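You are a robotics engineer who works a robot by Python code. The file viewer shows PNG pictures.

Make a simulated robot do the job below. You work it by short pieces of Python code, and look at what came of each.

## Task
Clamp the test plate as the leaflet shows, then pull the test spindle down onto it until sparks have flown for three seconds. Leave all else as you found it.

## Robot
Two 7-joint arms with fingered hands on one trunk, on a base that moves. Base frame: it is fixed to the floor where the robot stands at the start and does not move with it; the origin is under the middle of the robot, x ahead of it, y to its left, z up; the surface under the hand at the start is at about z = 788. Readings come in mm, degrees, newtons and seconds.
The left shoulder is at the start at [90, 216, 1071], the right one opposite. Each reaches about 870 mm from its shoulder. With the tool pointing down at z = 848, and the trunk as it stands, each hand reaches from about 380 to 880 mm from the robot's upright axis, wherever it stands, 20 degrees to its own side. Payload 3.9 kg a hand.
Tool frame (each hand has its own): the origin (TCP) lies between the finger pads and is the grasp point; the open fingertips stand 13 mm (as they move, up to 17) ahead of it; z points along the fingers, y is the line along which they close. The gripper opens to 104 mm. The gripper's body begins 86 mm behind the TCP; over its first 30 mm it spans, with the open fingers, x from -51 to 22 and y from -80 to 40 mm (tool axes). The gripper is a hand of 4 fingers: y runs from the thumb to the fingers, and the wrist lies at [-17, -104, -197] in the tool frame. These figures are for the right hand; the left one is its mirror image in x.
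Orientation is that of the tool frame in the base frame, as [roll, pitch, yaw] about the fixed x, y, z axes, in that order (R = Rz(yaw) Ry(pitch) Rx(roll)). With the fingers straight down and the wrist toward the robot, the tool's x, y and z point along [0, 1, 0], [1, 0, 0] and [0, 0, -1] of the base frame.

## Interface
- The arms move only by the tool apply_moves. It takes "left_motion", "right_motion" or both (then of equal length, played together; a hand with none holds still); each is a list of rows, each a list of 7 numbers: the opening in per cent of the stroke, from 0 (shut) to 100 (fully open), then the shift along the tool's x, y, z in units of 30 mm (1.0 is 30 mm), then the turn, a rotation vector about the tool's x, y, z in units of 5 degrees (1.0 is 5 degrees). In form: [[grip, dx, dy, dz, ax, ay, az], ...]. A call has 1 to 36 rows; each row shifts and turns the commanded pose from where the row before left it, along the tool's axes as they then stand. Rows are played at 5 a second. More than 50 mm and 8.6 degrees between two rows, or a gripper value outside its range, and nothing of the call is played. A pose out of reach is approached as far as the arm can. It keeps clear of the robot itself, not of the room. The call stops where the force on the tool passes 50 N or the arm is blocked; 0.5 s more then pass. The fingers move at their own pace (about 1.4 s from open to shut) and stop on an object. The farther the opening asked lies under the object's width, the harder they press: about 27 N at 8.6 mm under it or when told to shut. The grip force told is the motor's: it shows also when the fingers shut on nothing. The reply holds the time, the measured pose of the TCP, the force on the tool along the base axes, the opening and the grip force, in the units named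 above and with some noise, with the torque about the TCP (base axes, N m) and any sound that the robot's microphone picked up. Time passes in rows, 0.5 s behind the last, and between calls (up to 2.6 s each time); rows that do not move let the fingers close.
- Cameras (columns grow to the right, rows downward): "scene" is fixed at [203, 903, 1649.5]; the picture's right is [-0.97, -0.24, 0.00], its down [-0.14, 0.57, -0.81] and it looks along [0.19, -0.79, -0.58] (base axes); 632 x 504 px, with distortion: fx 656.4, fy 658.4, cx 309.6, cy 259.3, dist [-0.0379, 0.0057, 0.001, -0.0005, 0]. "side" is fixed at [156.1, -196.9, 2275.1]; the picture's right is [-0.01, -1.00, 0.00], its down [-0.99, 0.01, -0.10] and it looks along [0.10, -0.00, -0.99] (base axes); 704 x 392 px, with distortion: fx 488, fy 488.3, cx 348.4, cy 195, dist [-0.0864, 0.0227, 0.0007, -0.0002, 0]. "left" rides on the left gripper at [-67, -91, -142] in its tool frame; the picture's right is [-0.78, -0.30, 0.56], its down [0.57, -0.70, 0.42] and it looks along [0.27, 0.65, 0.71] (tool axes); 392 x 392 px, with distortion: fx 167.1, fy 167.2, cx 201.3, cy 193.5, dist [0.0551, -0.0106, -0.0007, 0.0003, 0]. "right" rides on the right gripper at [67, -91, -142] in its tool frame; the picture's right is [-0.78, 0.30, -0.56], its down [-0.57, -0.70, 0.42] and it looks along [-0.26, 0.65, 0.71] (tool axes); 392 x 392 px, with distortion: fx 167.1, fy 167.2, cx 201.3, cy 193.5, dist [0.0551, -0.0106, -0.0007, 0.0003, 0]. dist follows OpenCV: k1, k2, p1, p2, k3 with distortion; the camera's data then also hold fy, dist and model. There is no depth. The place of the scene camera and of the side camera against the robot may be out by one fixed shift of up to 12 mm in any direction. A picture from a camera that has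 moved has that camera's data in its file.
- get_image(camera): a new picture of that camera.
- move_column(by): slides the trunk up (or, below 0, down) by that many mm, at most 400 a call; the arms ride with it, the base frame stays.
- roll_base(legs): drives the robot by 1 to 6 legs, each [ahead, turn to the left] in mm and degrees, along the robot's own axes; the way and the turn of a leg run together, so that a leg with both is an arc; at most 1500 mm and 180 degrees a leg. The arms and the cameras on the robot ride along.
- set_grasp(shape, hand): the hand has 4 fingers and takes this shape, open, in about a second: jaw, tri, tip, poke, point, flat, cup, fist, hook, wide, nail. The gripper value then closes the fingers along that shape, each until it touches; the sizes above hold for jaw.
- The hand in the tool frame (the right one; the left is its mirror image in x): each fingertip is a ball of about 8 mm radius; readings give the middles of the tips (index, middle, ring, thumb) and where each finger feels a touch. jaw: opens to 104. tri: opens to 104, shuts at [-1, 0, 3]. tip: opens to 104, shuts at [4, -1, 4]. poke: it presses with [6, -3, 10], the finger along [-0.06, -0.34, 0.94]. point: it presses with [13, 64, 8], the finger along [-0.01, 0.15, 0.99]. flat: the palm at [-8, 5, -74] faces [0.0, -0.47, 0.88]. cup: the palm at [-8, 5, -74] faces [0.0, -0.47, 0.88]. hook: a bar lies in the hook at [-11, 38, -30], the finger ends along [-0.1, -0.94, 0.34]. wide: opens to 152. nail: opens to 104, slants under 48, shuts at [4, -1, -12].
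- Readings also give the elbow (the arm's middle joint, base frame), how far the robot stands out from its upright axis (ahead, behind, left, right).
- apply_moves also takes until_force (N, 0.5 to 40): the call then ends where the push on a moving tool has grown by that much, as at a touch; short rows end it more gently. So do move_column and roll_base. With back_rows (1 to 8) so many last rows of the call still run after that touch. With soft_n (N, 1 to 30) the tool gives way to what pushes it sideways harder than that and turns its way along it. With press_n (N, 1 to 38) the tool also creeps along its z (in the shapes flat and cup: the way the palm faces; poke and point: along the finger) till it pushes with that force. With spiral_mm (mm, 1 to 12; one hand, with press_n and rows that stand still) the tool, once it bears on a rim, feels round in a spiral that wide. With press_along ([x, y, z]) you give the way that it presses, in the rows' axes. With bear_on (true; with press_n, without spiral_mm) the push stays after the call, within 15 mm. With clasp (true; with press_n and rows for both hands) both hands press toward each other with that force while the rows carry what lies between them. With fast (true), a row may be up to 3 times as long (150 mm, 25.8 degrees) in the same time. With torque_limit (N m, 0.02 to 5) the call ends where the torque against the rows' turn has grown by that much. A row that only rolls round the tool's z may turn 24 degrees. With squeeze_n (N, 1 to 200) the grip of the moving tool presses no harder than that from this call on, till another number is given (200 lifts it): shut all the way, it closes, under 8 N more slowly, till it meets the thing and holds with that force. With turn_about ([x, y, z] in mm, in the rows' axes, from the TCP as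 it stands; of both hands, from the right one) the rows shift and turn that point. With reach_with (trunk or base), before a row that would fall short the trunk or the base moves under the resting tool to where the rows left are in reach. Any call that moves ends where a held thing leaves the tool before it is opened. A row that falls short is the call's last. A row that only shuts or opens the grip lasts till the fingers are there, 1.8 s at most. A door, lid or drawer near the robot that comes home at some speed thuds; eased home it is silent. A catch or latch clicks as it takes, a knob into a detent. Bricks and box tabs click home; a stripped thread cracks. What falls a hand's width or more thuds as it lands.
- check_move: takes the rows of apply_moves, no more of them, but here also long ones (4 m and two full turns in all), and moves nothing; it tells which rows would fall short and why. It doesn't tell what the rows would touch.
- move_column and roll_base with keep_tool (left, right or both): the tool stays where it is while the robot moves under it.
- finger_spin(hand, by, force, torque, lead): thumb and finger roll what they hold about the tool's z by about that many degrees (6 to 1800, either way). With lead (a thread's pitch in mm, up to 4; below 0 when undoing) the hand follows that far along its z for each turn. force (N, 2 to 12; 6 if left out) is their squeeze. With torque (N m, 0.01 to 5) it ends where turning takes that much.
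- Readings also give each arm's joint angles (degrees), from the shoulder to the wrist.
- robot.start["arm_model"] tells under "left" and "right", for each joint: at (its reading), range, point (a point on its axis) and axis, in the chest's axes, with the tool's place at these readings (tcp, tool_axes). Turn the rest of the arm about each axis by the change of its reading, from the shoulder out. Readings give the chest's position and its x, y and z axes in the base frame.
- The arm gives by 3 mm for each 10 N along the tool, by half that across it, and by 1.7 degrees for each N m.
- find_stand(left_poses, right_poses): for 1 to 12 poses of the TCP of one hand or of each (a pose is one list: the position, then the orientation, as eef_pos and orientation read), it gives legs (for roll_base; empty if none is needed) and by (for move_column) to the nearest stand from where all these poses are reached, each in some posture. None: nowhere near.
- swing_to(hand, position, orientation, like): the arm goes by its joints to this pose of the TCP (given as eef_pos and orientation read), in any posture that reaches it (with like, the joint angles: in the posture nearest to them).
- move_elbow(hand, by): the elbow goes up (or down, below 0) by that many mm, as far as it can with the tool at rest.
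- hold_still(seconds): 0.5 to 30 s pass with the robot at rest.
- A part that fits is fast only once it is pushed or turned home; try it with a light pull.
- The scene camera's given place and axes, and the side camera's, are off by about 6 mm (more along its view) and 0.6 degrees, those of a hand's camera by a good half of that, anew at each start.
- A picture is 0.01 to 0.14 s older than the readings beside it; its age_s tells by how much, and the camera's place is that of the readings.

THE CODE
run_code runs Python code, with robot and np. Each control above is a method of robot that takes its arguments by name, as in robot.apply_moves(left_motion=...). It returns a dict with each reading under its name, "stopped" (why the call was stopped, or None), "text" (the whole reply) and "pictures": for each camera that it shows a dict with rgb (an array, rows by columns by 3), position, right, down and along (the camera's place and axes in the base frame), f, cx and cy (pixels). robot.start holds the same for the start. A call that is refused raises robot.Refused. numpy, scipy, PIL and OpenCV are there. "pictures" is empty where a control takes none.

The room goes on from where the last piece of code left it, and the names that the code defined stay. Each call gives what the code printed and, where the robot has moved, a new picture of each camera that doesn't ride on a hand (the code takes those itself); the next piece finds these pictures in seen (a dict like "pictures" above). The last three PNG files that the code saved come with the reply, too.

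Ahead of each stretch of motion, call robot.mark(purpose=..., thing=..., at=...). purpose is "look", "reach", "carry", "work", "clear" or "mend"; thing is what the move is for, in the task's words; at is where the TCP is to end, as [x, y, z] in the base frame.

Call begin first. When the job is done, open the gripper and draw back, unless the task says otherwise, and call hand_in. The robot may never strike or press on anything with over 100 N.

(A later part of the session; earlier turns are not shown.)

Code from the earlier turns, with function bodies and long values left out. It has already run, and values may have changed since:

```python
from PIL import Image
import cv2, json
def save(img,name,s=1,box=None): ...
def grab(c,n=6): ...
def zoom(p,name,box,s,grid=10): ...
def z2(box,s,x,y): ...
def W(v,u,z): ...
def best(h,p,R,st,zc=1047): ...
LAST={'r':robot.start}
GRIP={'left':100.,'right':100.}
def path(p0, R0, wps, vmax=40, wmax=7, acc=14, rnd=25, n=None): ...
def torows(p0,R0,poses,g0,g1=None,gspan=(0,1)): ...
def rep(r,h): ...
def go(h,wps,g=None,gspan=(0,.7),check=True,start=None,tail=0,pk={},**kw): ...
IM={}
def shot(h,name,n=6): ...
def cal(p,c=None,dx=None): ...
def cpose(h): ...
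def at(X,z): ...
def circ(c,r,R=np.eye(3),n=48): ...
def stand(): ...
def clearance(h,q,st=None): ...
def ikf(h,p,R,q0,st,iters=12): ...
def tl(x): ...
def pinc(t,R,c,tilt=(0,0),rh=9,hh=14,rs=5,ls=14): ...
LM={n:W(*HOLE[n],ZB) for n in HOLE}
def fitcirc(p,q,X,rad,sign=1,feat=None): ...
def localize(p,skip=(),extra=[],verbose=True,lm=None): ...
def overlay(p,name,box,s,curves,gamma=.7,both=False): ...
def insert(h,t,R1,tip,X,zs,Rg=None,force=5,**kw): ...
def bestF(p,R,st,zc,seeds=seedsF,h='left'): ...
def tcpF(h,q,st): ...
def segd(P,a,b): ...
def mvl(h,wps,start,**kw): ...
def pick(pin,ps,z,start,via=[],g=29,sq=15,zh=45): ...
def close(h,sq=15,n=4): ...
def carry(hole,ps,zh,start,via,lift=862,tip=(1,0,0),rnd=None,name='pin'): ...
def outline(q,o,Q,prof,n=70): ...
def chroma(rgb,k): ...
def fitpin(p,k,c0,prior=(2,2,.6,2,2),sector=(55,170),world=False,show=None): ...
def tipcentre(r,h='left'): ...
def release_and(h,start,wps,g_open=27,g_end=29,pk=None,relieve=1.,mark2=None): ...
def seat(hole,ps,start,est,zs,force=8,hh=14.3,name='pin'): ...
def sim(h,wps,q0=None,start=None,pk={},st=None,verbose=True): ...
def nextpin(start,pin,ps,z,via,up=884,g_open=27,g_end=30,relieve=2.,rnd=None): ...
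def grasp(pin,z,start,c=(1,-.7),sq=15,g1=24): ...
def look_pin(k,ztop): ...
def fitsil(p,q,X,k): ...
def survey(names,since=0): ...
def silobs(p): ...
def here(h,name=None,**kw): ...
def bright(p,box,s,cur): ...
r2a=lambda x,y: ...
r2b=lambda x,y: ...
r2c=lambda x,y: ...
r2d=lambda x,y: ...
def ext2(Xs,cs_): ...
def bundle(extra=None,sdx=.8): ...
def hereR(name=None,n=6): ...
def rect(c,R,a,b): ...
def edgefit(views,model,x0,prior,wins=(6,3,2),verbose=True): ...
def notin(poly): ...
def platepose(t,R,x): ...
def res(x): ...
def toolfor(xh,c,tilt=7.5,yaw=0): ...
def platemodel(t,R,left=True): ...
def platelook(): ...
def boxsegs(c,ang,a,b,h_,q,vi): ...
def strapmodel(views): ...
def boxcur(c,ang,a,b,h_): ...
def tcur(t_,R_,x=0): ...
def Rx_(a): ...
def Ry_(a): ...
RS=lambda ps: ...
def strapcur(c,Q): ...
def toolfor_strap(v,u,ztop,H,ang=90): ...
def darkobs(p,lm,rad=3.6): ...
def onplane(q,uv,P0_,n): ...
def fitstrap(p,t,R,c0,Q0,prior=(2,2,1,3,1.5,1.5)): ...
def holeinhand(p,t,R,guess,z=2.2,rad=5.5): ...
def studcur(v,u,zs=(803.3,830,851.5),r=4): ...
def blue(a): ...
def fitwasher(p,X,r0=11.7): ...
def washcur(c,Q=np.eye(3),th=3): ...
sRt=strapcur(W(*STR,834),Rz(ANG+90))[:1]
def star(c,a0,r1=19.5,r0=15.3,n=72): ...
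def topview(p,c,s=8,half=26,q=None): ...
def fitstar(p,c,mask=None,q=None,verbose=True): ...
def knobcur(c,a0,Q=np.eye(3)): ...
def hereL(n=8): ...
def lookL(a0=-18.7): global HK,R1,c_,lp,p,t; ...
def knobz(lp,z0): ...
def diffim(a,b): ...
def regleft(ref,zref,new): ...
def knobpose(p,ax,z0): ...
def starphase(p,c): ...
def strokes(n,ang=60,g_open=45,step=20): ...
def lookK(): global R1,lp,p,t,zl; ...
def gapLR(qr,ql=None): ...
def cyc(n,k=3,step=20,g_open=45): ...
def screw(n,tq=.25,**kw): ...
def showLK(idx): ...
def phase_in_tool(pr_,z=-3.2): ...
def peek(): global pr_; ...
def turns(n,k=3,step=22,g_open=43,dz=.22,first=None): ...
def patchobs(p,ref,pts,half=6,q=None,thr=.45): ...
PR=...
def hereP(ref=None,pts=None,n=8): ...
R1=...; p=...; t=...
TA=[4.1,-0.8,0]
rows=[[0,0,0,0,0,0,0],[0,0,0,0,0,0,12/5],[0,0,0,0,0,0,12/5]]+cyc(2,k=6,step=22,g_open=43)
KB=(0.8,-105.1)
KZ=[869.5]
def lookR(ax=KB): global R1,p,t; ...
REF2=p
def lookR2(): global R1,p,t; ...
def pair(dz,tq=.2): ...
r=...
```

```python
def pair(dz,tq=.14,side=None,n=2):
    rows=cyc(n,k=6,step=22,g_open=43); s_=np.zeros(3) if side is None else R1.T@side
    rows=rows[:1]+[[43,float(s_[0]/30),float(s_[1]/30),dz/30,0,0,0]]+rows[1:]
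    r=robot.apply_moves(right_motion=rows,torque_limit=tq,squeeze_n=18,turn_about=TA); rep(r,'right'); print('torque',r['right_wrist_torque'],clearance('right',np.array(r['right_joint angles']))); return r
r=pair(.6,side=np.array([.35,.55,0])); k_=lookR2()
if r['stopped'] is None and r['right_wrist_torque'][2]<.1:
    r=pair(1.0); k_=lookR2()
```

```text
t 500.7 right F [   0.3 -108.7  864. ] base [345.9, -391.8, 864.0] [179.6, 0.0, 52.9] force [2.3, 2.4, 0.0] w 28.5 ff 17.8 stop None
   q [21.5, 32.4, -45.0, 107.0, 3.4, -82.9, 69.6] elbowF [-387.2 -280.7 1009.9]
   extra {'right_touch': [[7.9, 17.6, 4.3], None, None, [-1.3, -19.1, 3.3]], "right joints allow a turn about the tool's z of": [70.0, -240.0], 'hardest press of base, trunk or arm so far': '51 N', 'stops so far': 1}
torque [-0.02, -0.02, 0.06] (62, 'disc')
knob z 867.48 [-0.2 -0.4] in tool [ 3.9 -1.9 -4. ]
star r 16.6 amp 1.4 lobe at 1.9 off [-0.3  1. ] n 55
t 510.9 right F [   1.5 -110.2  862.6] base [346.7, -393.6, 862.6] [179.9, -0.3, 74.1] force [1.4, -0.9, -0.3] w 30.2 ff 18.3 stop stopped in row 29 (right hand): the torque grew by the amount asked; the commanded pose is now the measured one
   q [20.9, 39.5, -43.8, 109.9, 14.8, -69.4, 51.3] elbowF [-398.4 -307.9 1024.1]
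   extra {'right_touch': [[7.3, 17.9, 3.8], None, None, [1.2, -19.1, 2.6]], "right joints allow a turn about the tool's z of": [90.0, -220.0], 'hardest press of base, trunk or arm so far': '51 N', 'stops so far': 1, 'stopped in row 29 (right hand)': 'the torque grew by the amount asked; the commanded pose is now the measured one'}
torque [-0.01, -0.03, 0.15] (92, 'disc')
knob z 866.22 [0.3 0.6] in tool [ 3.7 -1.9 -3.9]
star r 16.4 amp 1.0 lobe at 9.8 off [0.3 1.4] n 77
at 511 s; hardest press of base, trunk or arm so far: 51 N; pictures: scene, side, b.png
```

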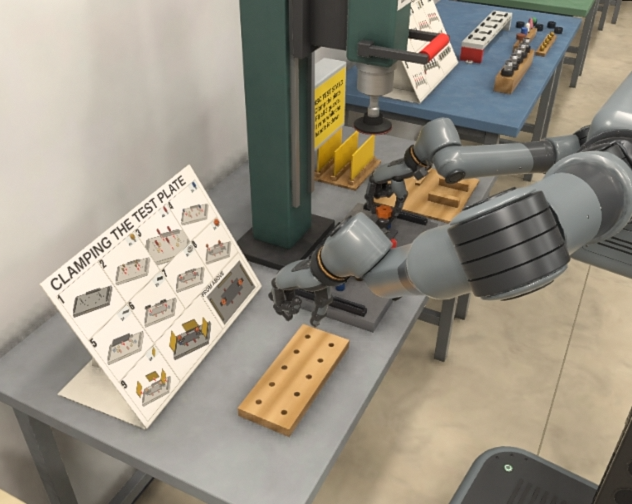

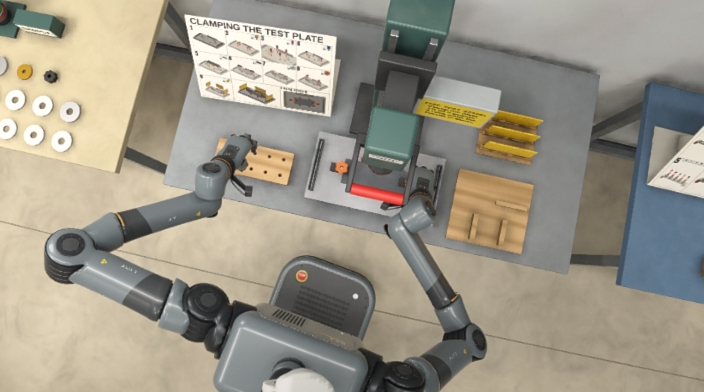

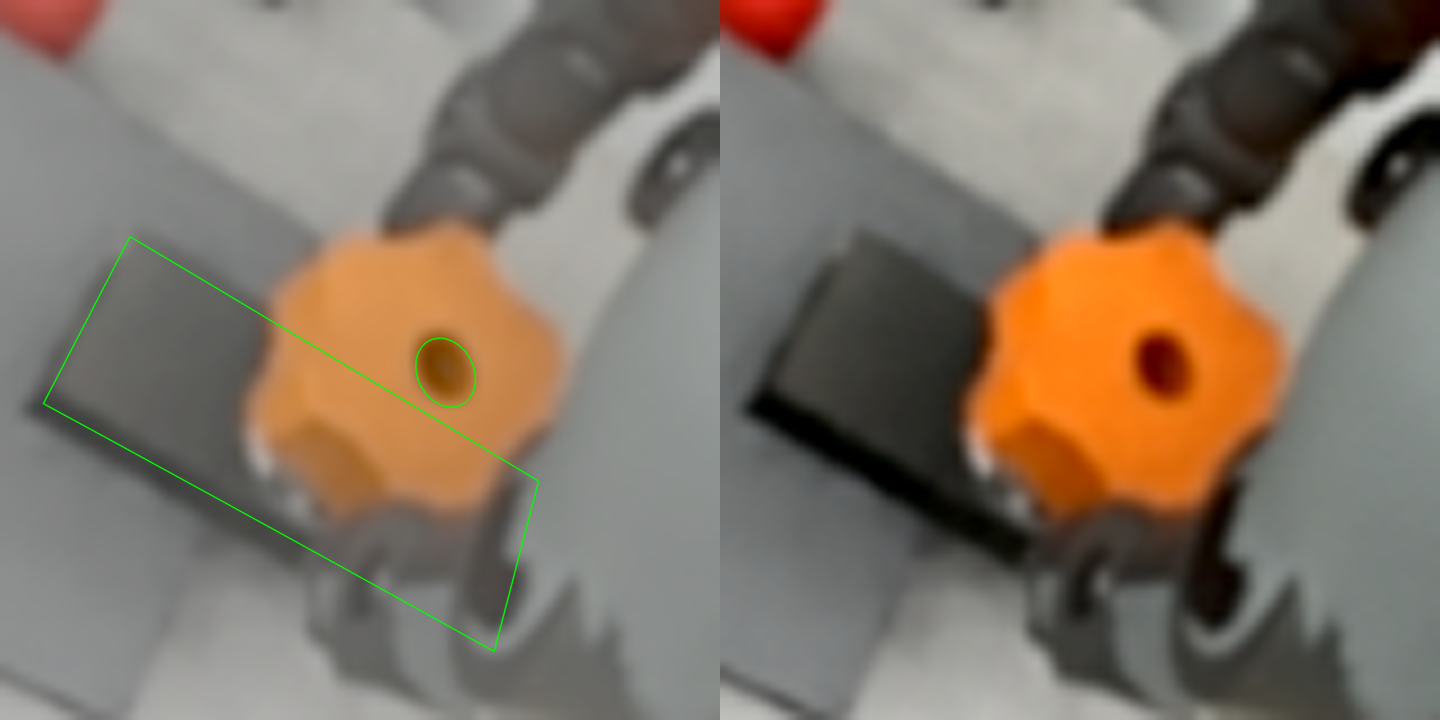

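```python
rows=[[43,0,0,0,0,0,0]]+[[43,0,0,0,0,0,-18.4/5]]*3+[[0,0,0,0,0,0,0]]*2+[[0,0,0,0,0,0,6/5]]*7+[[0,0,0,0,0,0,0]]
r=robot.apply_moves(right_motion=rows,torque_limit=.5,squeeze_n=40,turn_about=TA); rep(r,'right'); print(r['right_fingertips'],'torque',r['right_wrist_torque'])
p,t,R1=hereP(); kz_,d_=knobpose(p,KB,864.5); print('knob z',kz_,d_,R1.T@(W(*KB,kz_)-t)); ph=fitstar(p,W(*KB,kz_))
Image.fromarray(bright(p,(150,180,230,260),9,[circ(W(*KB,kz_),4.2)]+sRt)).save('b.png')
```

```text
t 516.1 right F [   2.9 -107.3  862.1] base [348.7, -391.1, 862.1] [179.7, -0.3, 87.7] force [2.9, 2.1, -0.3] w 25.1 ff 27.3 stop None
   q [23.2, 45.5, -45.4, 110.4, 25.6, -60.4, 39.5] elbowF [-394.4 -329.9 1050.1]
   extra {'right_touch': [[7.0, 16.7, 3.7], None, None, [-3.9, -19.4, 1.6]], "right joints allow a turn about the tool's z of": [110.0, -210.0], 'hardest press of base, trunk or arm so far': '51 N', 'stops so far': 1}
[[8.9, 20.3, 4.5], [-11.6, -1.8, -57.2], [-30.3, -4.7, -64.1], [-6.3, -24.1, 2.2]] torque [0.04, -0.04, 0.53]
loc ['s_pinLf', 's_pinRf', 'strA', 'strB', 'plA', 'pinRb', 'pinLb', 'railR', 'railB'] dF [ 1.1  1.3 -0.4] rot [-0.22 -0.03 -0.06] rms px 0.61 TCP F [   3.4 -106.   861.7]
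knob z 865.8799999999896 [0.3 0.5] [ 1.4 -2.3 -4.2]
star r 16.3 amp 1.2 lobe at 2.9 off [-0.   1.7] n 66
at 516 s; hardest press of base, trunk or arm so far: 51 N; pictures: scene, side, b.png
```

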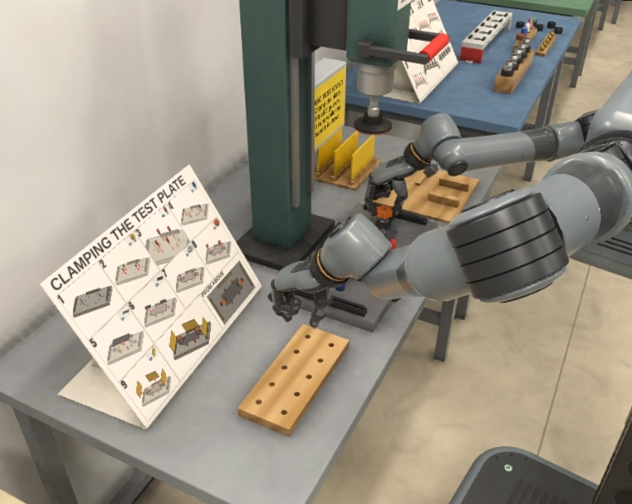

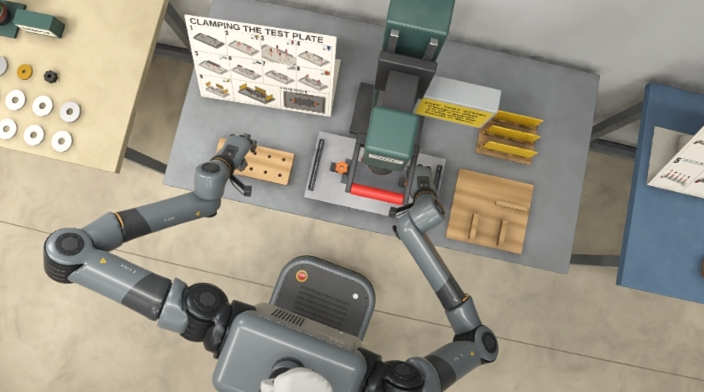

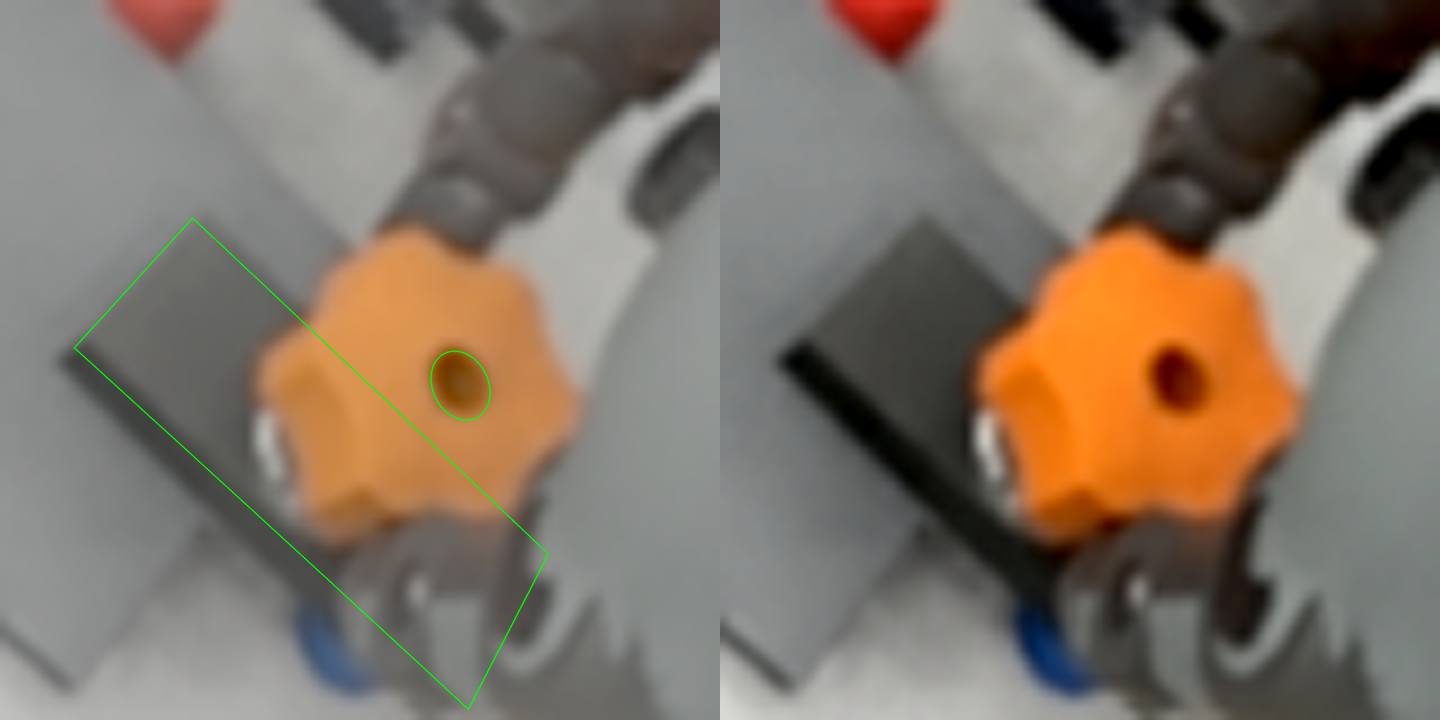

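```python
import inspect
GRIP['right']=0
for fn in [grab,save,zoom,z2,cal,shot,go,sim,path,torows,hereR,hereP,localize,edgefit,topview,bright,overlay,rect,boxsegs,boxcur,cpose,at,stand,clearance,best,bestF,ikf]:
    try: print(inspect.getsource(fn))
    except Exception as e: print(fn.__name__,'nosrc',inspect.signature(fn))
print(list(IM.keys()))
```

```text
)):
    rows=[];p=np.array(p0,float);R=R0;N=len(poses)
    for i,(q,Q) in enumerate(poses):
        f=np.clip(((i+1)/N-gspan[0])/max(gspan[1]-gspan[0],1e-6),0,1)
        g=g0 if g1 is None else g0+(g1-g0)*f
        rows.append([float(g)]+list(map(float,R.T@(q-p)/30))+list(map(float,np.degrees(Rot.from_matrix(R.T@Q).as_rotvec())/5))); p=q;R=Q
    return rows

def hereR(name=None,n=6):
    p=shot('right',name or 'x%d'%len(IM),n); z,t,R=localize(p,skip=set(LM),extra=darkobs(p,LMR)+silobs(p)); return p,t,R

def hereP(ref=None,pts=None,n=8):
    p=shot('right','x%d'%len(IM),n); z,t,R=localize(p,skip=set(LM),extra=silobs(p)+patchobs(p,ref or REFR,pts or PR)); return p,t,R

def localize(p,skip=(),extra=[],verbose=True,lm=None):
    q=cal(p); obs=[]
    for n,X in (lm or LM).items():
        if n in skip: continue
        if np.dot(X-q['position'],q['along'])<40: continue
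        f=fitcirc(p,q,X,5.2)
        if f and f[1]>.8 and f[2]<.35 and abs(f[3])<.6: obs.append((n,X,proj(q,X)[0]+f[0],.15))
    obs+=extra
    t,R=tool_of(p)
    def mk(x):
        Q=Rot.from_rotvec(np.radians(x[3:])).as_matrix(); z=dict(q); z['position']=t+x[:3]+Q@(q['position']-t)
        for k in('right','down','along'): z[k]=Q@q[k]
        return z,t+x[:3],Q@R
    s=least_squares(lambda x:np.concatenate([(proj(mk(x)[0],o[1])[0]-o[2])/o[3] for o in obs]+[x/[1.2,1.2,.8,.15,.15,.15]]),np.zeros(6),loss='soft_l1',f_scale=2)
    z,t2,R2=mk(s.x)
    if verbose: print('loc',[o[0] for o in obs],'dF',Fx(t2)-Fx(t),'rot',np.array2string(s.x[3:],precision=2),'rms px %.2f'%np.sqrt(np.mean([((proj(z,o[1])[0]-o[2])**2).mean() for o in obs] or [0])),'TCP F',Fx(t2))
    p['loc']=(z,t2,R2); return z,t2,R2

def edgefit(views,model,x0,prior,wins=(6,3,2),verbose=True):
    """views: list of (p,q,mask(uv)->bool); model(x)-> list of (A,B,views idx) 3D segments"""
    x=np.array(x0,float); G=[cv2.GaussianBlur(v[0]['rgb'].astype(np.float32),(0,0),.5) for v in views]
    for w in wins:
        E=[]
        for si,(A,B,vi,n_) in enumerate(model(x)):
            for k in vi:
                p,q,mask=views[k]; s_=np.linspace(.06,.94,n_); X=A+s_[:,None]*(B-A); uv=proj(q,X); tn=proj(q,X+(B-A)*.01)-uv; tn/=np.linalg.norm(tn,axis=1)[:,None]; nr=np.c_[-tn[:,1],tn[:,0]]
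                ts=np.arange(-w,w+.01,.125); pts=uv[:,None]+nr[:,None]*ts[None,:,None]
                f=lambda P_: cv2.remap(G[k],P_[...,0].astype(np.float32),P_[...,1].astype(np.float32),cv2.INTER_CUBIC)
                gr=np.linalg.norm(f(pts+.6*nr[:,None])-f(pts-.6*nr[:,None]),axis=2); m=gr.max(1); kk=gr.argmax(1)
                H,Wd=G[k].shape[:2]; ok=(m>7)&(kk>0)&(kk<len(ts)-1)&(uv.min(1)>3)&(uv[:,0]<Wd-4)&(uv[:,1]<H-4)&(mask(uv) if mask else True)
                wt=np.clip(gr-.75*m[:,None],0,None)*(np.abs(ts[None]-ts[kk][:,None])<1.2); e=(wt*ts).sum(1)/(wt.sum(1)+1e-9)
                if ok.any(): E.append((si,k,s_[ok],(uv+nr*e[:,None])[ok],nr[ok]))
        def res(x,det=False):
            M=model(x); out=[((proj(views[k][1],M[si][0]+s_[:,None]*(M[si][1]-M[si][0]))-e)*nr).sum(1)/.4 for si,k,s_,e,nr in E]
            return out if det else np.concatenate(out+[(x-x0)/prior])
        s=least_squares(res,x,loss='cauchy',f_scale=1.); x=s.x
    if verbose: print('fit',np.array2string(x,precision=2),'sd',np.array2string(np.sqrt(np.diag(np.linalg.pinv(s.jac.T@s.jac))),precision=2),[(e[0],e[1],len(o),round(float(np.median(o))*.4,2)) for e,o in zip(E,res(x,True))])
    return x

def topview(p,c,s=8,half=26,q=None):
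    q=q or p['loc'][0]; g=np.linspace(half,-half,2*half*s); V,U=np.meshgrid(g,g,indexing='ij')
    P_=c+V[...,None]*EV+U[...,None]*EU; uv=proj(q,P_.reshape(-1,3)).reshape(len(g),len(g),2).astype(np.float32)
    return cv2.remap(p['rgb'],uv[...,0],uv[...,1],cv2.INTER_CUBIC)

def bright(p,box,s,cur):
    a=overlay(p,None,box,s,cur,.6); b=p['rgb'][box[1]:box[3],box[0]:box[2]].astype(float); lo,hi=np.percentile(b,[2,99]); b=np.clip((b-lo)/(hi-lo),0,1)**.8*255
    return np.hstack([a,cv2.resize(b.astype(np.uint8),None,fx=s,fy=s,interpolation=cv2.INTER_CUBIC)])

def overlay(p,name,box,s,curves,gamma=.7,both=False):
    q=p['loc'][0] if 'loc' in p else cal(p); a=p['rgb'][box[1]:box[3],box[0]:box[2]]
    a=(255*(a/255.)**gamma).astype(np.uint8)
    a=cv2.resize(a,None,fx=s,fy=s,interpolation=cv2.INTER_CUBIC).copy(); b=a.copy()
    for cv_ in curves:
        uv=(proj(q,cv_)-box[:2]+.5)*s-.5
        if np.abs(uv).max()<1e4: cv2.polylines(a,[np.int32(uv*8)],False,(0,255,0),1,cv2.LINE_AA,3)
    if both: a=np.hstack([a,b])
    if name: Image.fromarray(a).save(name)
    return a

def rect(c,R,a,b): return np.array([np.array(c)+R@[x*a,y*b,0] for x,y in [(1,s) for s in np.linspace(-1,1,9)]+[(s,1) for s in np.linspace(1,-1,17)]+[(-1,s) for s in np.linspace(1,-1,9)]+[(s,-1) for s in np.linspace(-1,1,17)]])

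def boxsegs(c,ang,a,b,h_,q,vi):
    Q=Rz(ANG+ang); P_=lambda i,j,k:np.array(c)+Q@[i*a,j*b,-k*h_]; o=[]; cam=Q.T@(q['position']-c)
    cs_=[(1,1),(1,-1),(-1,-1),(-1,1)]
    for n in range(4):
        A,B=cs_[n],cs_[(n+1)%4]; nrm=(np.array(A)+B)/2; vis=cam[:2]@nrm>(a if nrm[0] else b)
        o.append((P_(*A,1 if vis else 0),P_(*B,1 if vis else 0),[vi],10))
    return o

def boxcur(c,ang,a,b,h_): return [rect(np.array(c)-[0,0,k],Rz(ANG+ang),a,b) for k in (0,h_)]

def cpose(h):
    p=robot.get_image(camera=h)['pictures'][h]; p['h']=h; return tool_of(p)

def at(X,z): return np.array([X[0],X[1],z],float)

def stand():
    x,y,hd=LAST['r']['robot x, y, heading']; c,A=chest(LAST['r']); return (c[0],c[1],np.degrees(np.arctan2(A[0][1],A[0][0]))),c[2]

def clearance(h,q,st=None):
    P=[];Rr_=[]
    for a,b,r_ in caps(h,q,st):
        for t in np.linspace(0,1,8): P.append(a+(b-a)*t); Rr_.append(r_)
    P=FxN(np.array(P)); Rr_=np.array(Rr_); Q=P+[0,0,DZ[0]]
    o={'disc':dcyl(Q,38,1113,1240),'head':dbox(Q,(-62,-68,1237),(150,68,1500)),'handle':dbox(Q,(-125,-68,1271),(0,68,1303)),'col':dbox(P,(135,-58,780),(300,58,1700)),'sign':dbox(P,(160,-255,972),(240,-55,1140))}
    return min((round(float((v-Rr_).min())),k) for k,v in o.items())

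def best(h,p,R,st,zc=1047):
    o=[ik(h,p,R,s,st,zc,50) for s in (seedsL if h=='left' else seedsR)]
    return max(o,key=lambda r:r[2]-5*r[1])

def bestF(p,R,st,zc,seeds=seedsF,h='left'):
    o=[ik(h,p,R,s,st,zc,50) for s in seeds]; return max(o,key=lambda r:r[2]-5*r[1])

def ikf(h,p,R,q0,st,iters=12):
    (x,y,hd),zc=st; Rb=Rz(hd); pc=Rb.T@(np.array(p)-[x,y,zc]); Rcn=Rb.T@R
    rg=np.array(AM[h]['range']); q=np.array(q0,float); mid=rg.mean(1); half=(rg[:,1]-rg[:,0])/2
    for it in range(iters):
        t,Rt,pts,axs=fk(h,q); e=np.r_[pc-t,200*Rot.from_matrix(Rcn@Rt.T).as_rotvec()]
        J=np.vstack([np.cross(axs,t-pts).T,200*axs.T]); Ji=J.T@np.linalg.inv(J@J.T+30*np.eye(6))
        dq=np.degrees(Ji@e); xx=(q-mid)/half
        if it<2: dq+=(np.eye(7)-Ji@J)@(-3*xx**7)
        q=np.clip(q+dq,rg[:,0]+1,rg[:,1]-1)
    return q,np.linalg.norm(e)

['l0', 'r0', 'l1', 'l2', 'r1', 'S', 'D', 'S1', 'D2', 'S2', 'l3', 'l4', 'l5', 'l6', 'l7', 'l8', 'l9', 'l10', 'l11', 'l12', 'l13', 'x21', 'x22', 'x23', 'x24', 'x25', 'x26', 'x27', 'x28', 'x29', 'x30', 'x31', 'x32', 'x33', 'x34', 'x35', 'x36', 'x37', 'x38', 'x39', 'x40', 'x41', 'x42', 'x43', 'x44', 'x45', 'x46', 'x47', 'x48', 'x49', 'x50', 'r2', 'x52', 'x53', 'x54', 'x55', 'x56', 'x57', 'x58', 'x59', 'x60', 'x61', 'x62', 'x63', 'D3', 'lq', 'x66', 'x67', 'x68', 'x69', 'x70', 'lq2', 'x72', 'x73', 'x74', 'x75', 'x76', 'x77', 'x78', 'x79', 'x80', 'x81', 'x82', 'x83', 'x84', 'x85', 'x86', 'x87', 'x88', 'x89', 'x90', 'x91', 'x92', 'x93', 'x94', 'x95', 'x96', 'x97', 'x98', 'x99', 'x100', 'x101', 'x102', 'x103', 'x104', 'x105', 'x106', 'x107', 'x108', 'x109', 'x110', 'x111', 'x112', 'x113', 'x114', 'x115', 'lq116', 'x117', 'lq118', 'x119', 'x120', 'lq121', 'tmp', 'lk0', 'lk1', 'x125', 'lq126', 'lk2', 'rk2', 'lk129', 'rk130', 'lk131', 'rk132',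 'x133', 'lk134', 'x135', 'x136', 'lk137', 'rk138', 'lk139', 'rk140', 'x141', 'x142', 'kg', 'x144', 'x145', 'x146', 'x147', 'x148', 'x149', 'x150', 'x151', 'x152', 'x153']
at 516 s; hardest press of base, trunk or arm so far: 51 N; pictures: none, as the robot has not moved
```

```python
S5=grab('scene',8);S5['h']='scene';D5=grab('side',8);D5['h']='side'
save(S5,'a.png',2); save(D5,'b.png',2)
pr=shot('right','g0',6); pl=shot('left','gl0',6)
Image.fromarray(np.hstack([cv2.resize(pr['rgb'],None,fx=2,fy=2,interpolation=cv2.INTER_CUBIC),cv2.resize(pl['rgb'],None,fx=2,fy=2,interpolation=cv2.INTER_CUBIC)])).save('c.png')
print(LAST['r']['text'])
```

```text
t: 516.1
left_eef_pos: [421.7, 81.7, 927.3]
left_orientation: [180.0, 0.0, 71.5]
left_wrist_force: [0.5, 0.2, -0.3]
left_wrist_torque: [-0.02, 0.01, -0.01]
left_gripper_width: 29.3
left_finger_force: 0.1
left_shape: tri
left_fingertips: [[-9.0, 22.3, 4.2], [11.0, 21.9, 4.0], [29.9, -7.9, -54.2], [0.1, -23.0, 3.1]]
left_joint angles: [44.0, 107.7, -83.3, 135.6, 22.0, -34.9, 86.9]
left_elbow: [149.0, 368.0, 1312.3]
right_eef_pos: [348.7, -391.1, 862.1]
right_orientation: [179.7, -0.3, 87.7]
right_wrist_force: [2.9, 2.1, -0.3]
right_wrist_torque: [0.04, -0.04, 0.53]
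right_gripper_width: 25.1
right_finger_force: 27.3
right_shape: tip
right_fingertips: [[8.9, 20.3, 4.5], [-11.6, -1.8, -57.2], [-30.3, -4.7, -64.1], [-6.3, -24.1, 2.2]]
right_touch: [[7.0, 16.7, 3.7], -, -, [-3.9, -19.4, 1.6]]
right_joint angles: [23.2, 45.5, -45.4, 110.4, 25.6, -60.4, 39.5]
right_elbow: [-89.6, -514.8, 1050.1]
right joints allow a turn about the tool's z of: [110.0, -210.0]
trunk travel left (down, up): [-690.0, 250.0]
robot x, y, heading: [-130.7, -64.7, -21.4]
stands out: [616.0, 243.0, 578.0, 482.0]
chest position: [-131.4, -63.7, 1237.2]
chest axes: [[0.9323, -0.3616, -0.0007], [0.3616, 0.9323, -0.0005], [0.0008, 0.0002, 1.0]]
hardest press of base, trunk or arm so far: 51 N
stops so far: 1
at 516 s; hardest press of base, trunk or arm so far: 51 N; pictures: a.png, b.png, c.png
```

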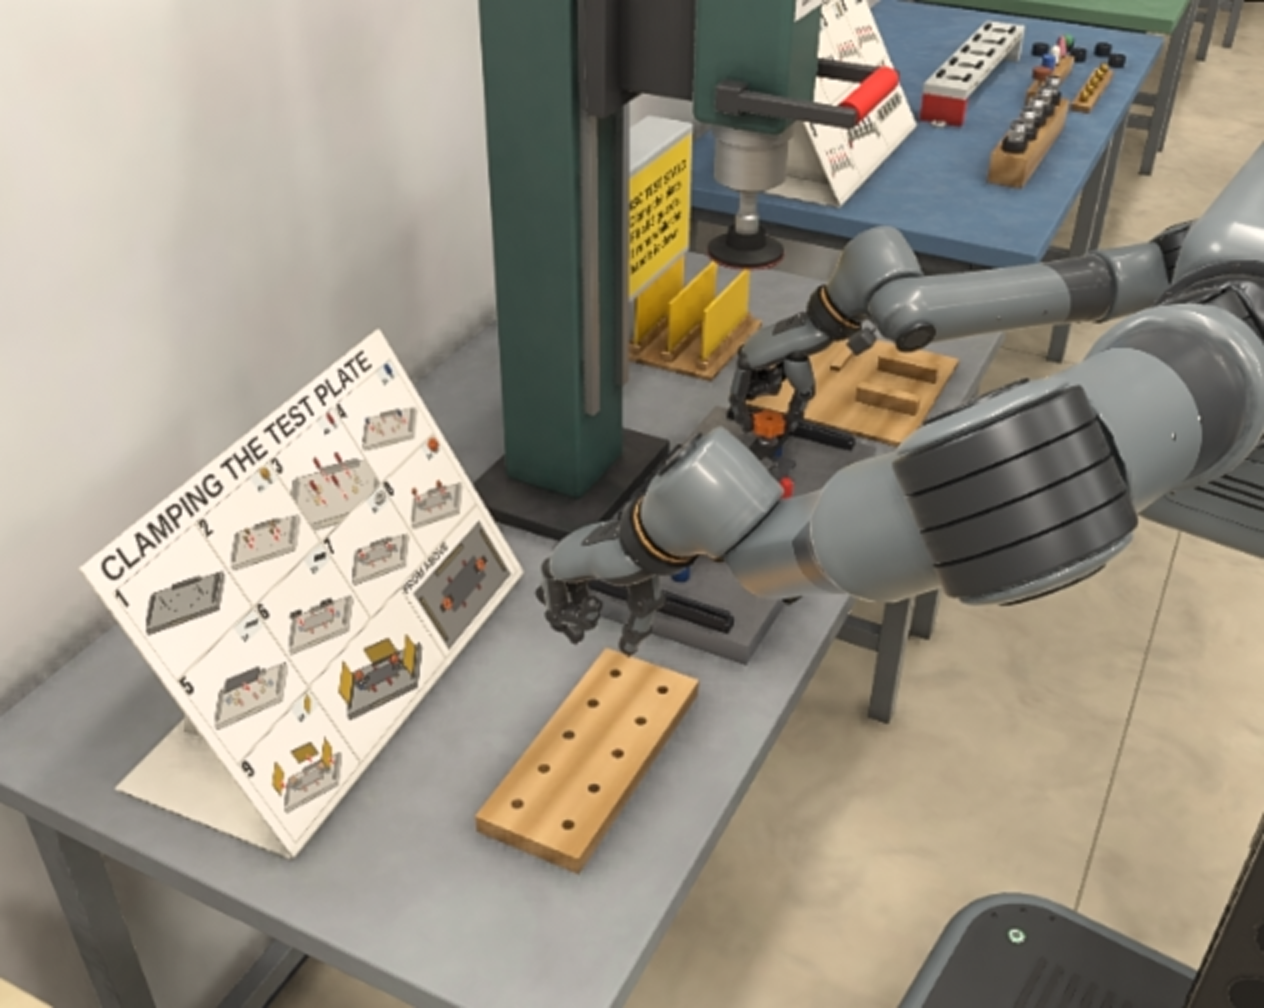

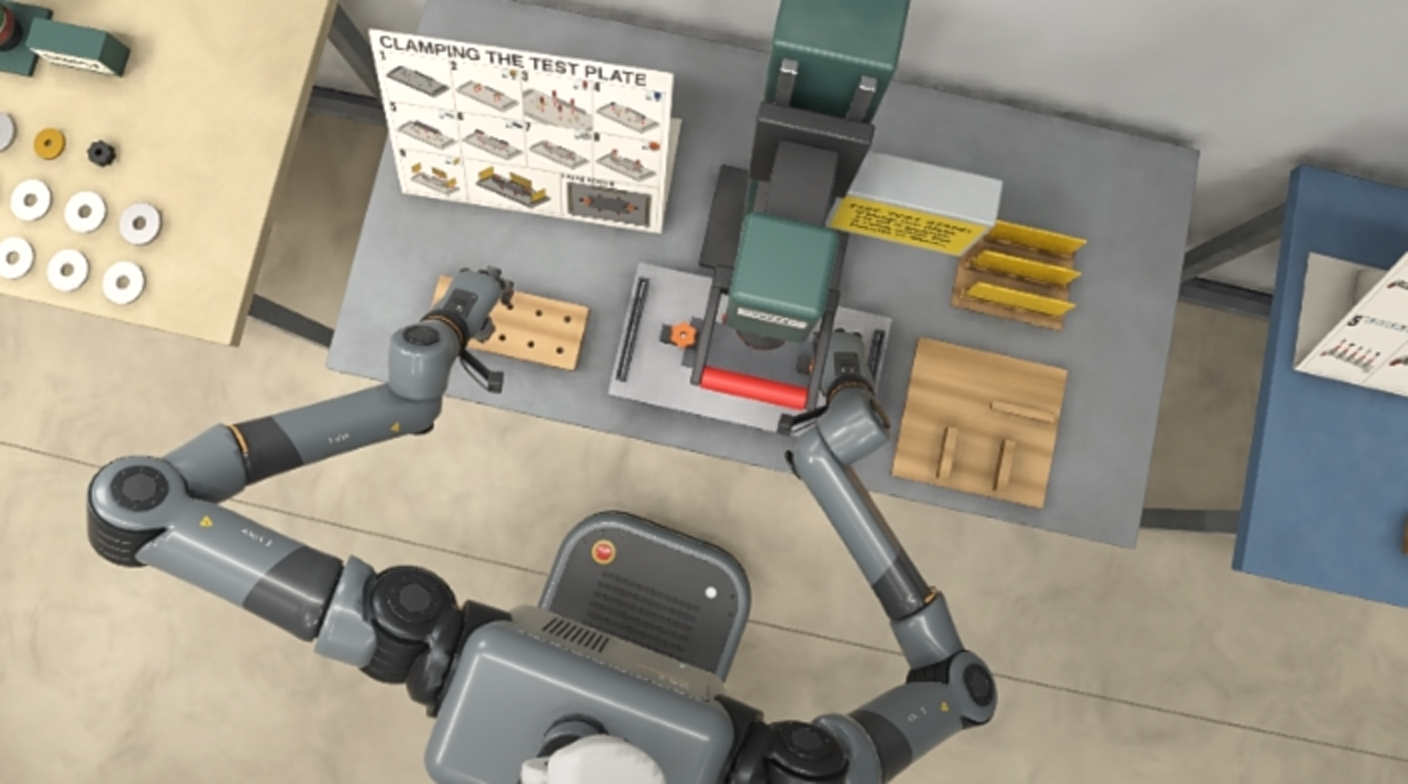

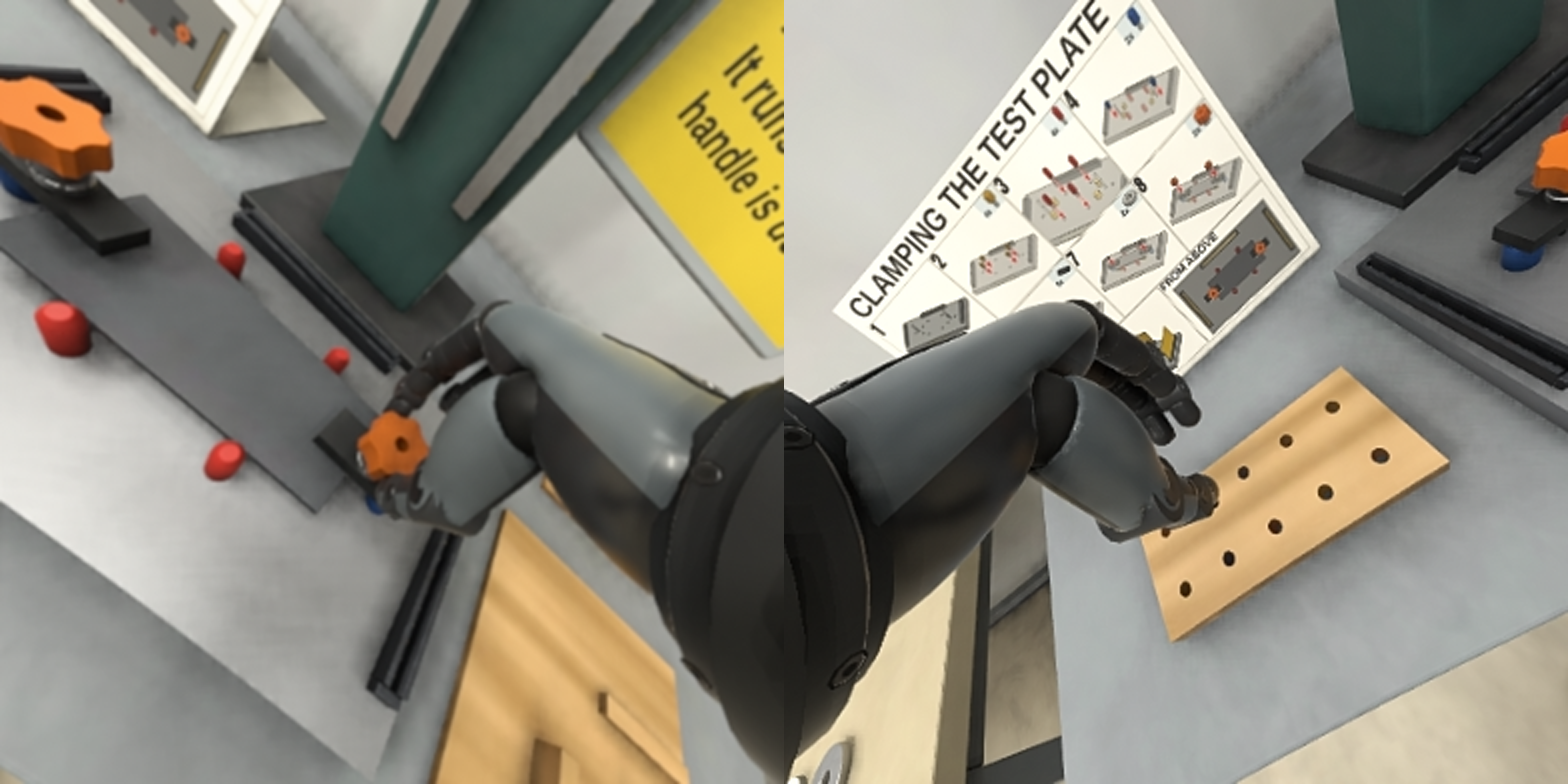

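```python
def brz(p,box,s,g=.6):
    b=p['rgb'][box[1]:box[3],box[0]:box[2]].astype(float); lo,hi=np.percentile(b,[1,97]); b=np.clip((b-lo)/(hi-lo),0,1)**g*255
    return cv2.resize(b.astype(np.uint8),None,fx=s,fy=s,interpolation=cv2.INTER_CUBIC)
Image.fromarray(np.hstack([brz(pr,(170,250,250,370),8),brz(pr,(105,85,225,205),8)])).save('a.png')
Image.fromarray(brz(pl,(260,20,392,220),6)).save('b.png')
Image.fromarray(np.hstack([brz(S5,(305,120,390,200),9,1),brz(D5,(470,100,555,180),9,1)])).save('c.png')
```

```text
at 516 s; hardest press of base, trunk or arm so far: 51 N; pictures: a.png, b.png, c.png
```

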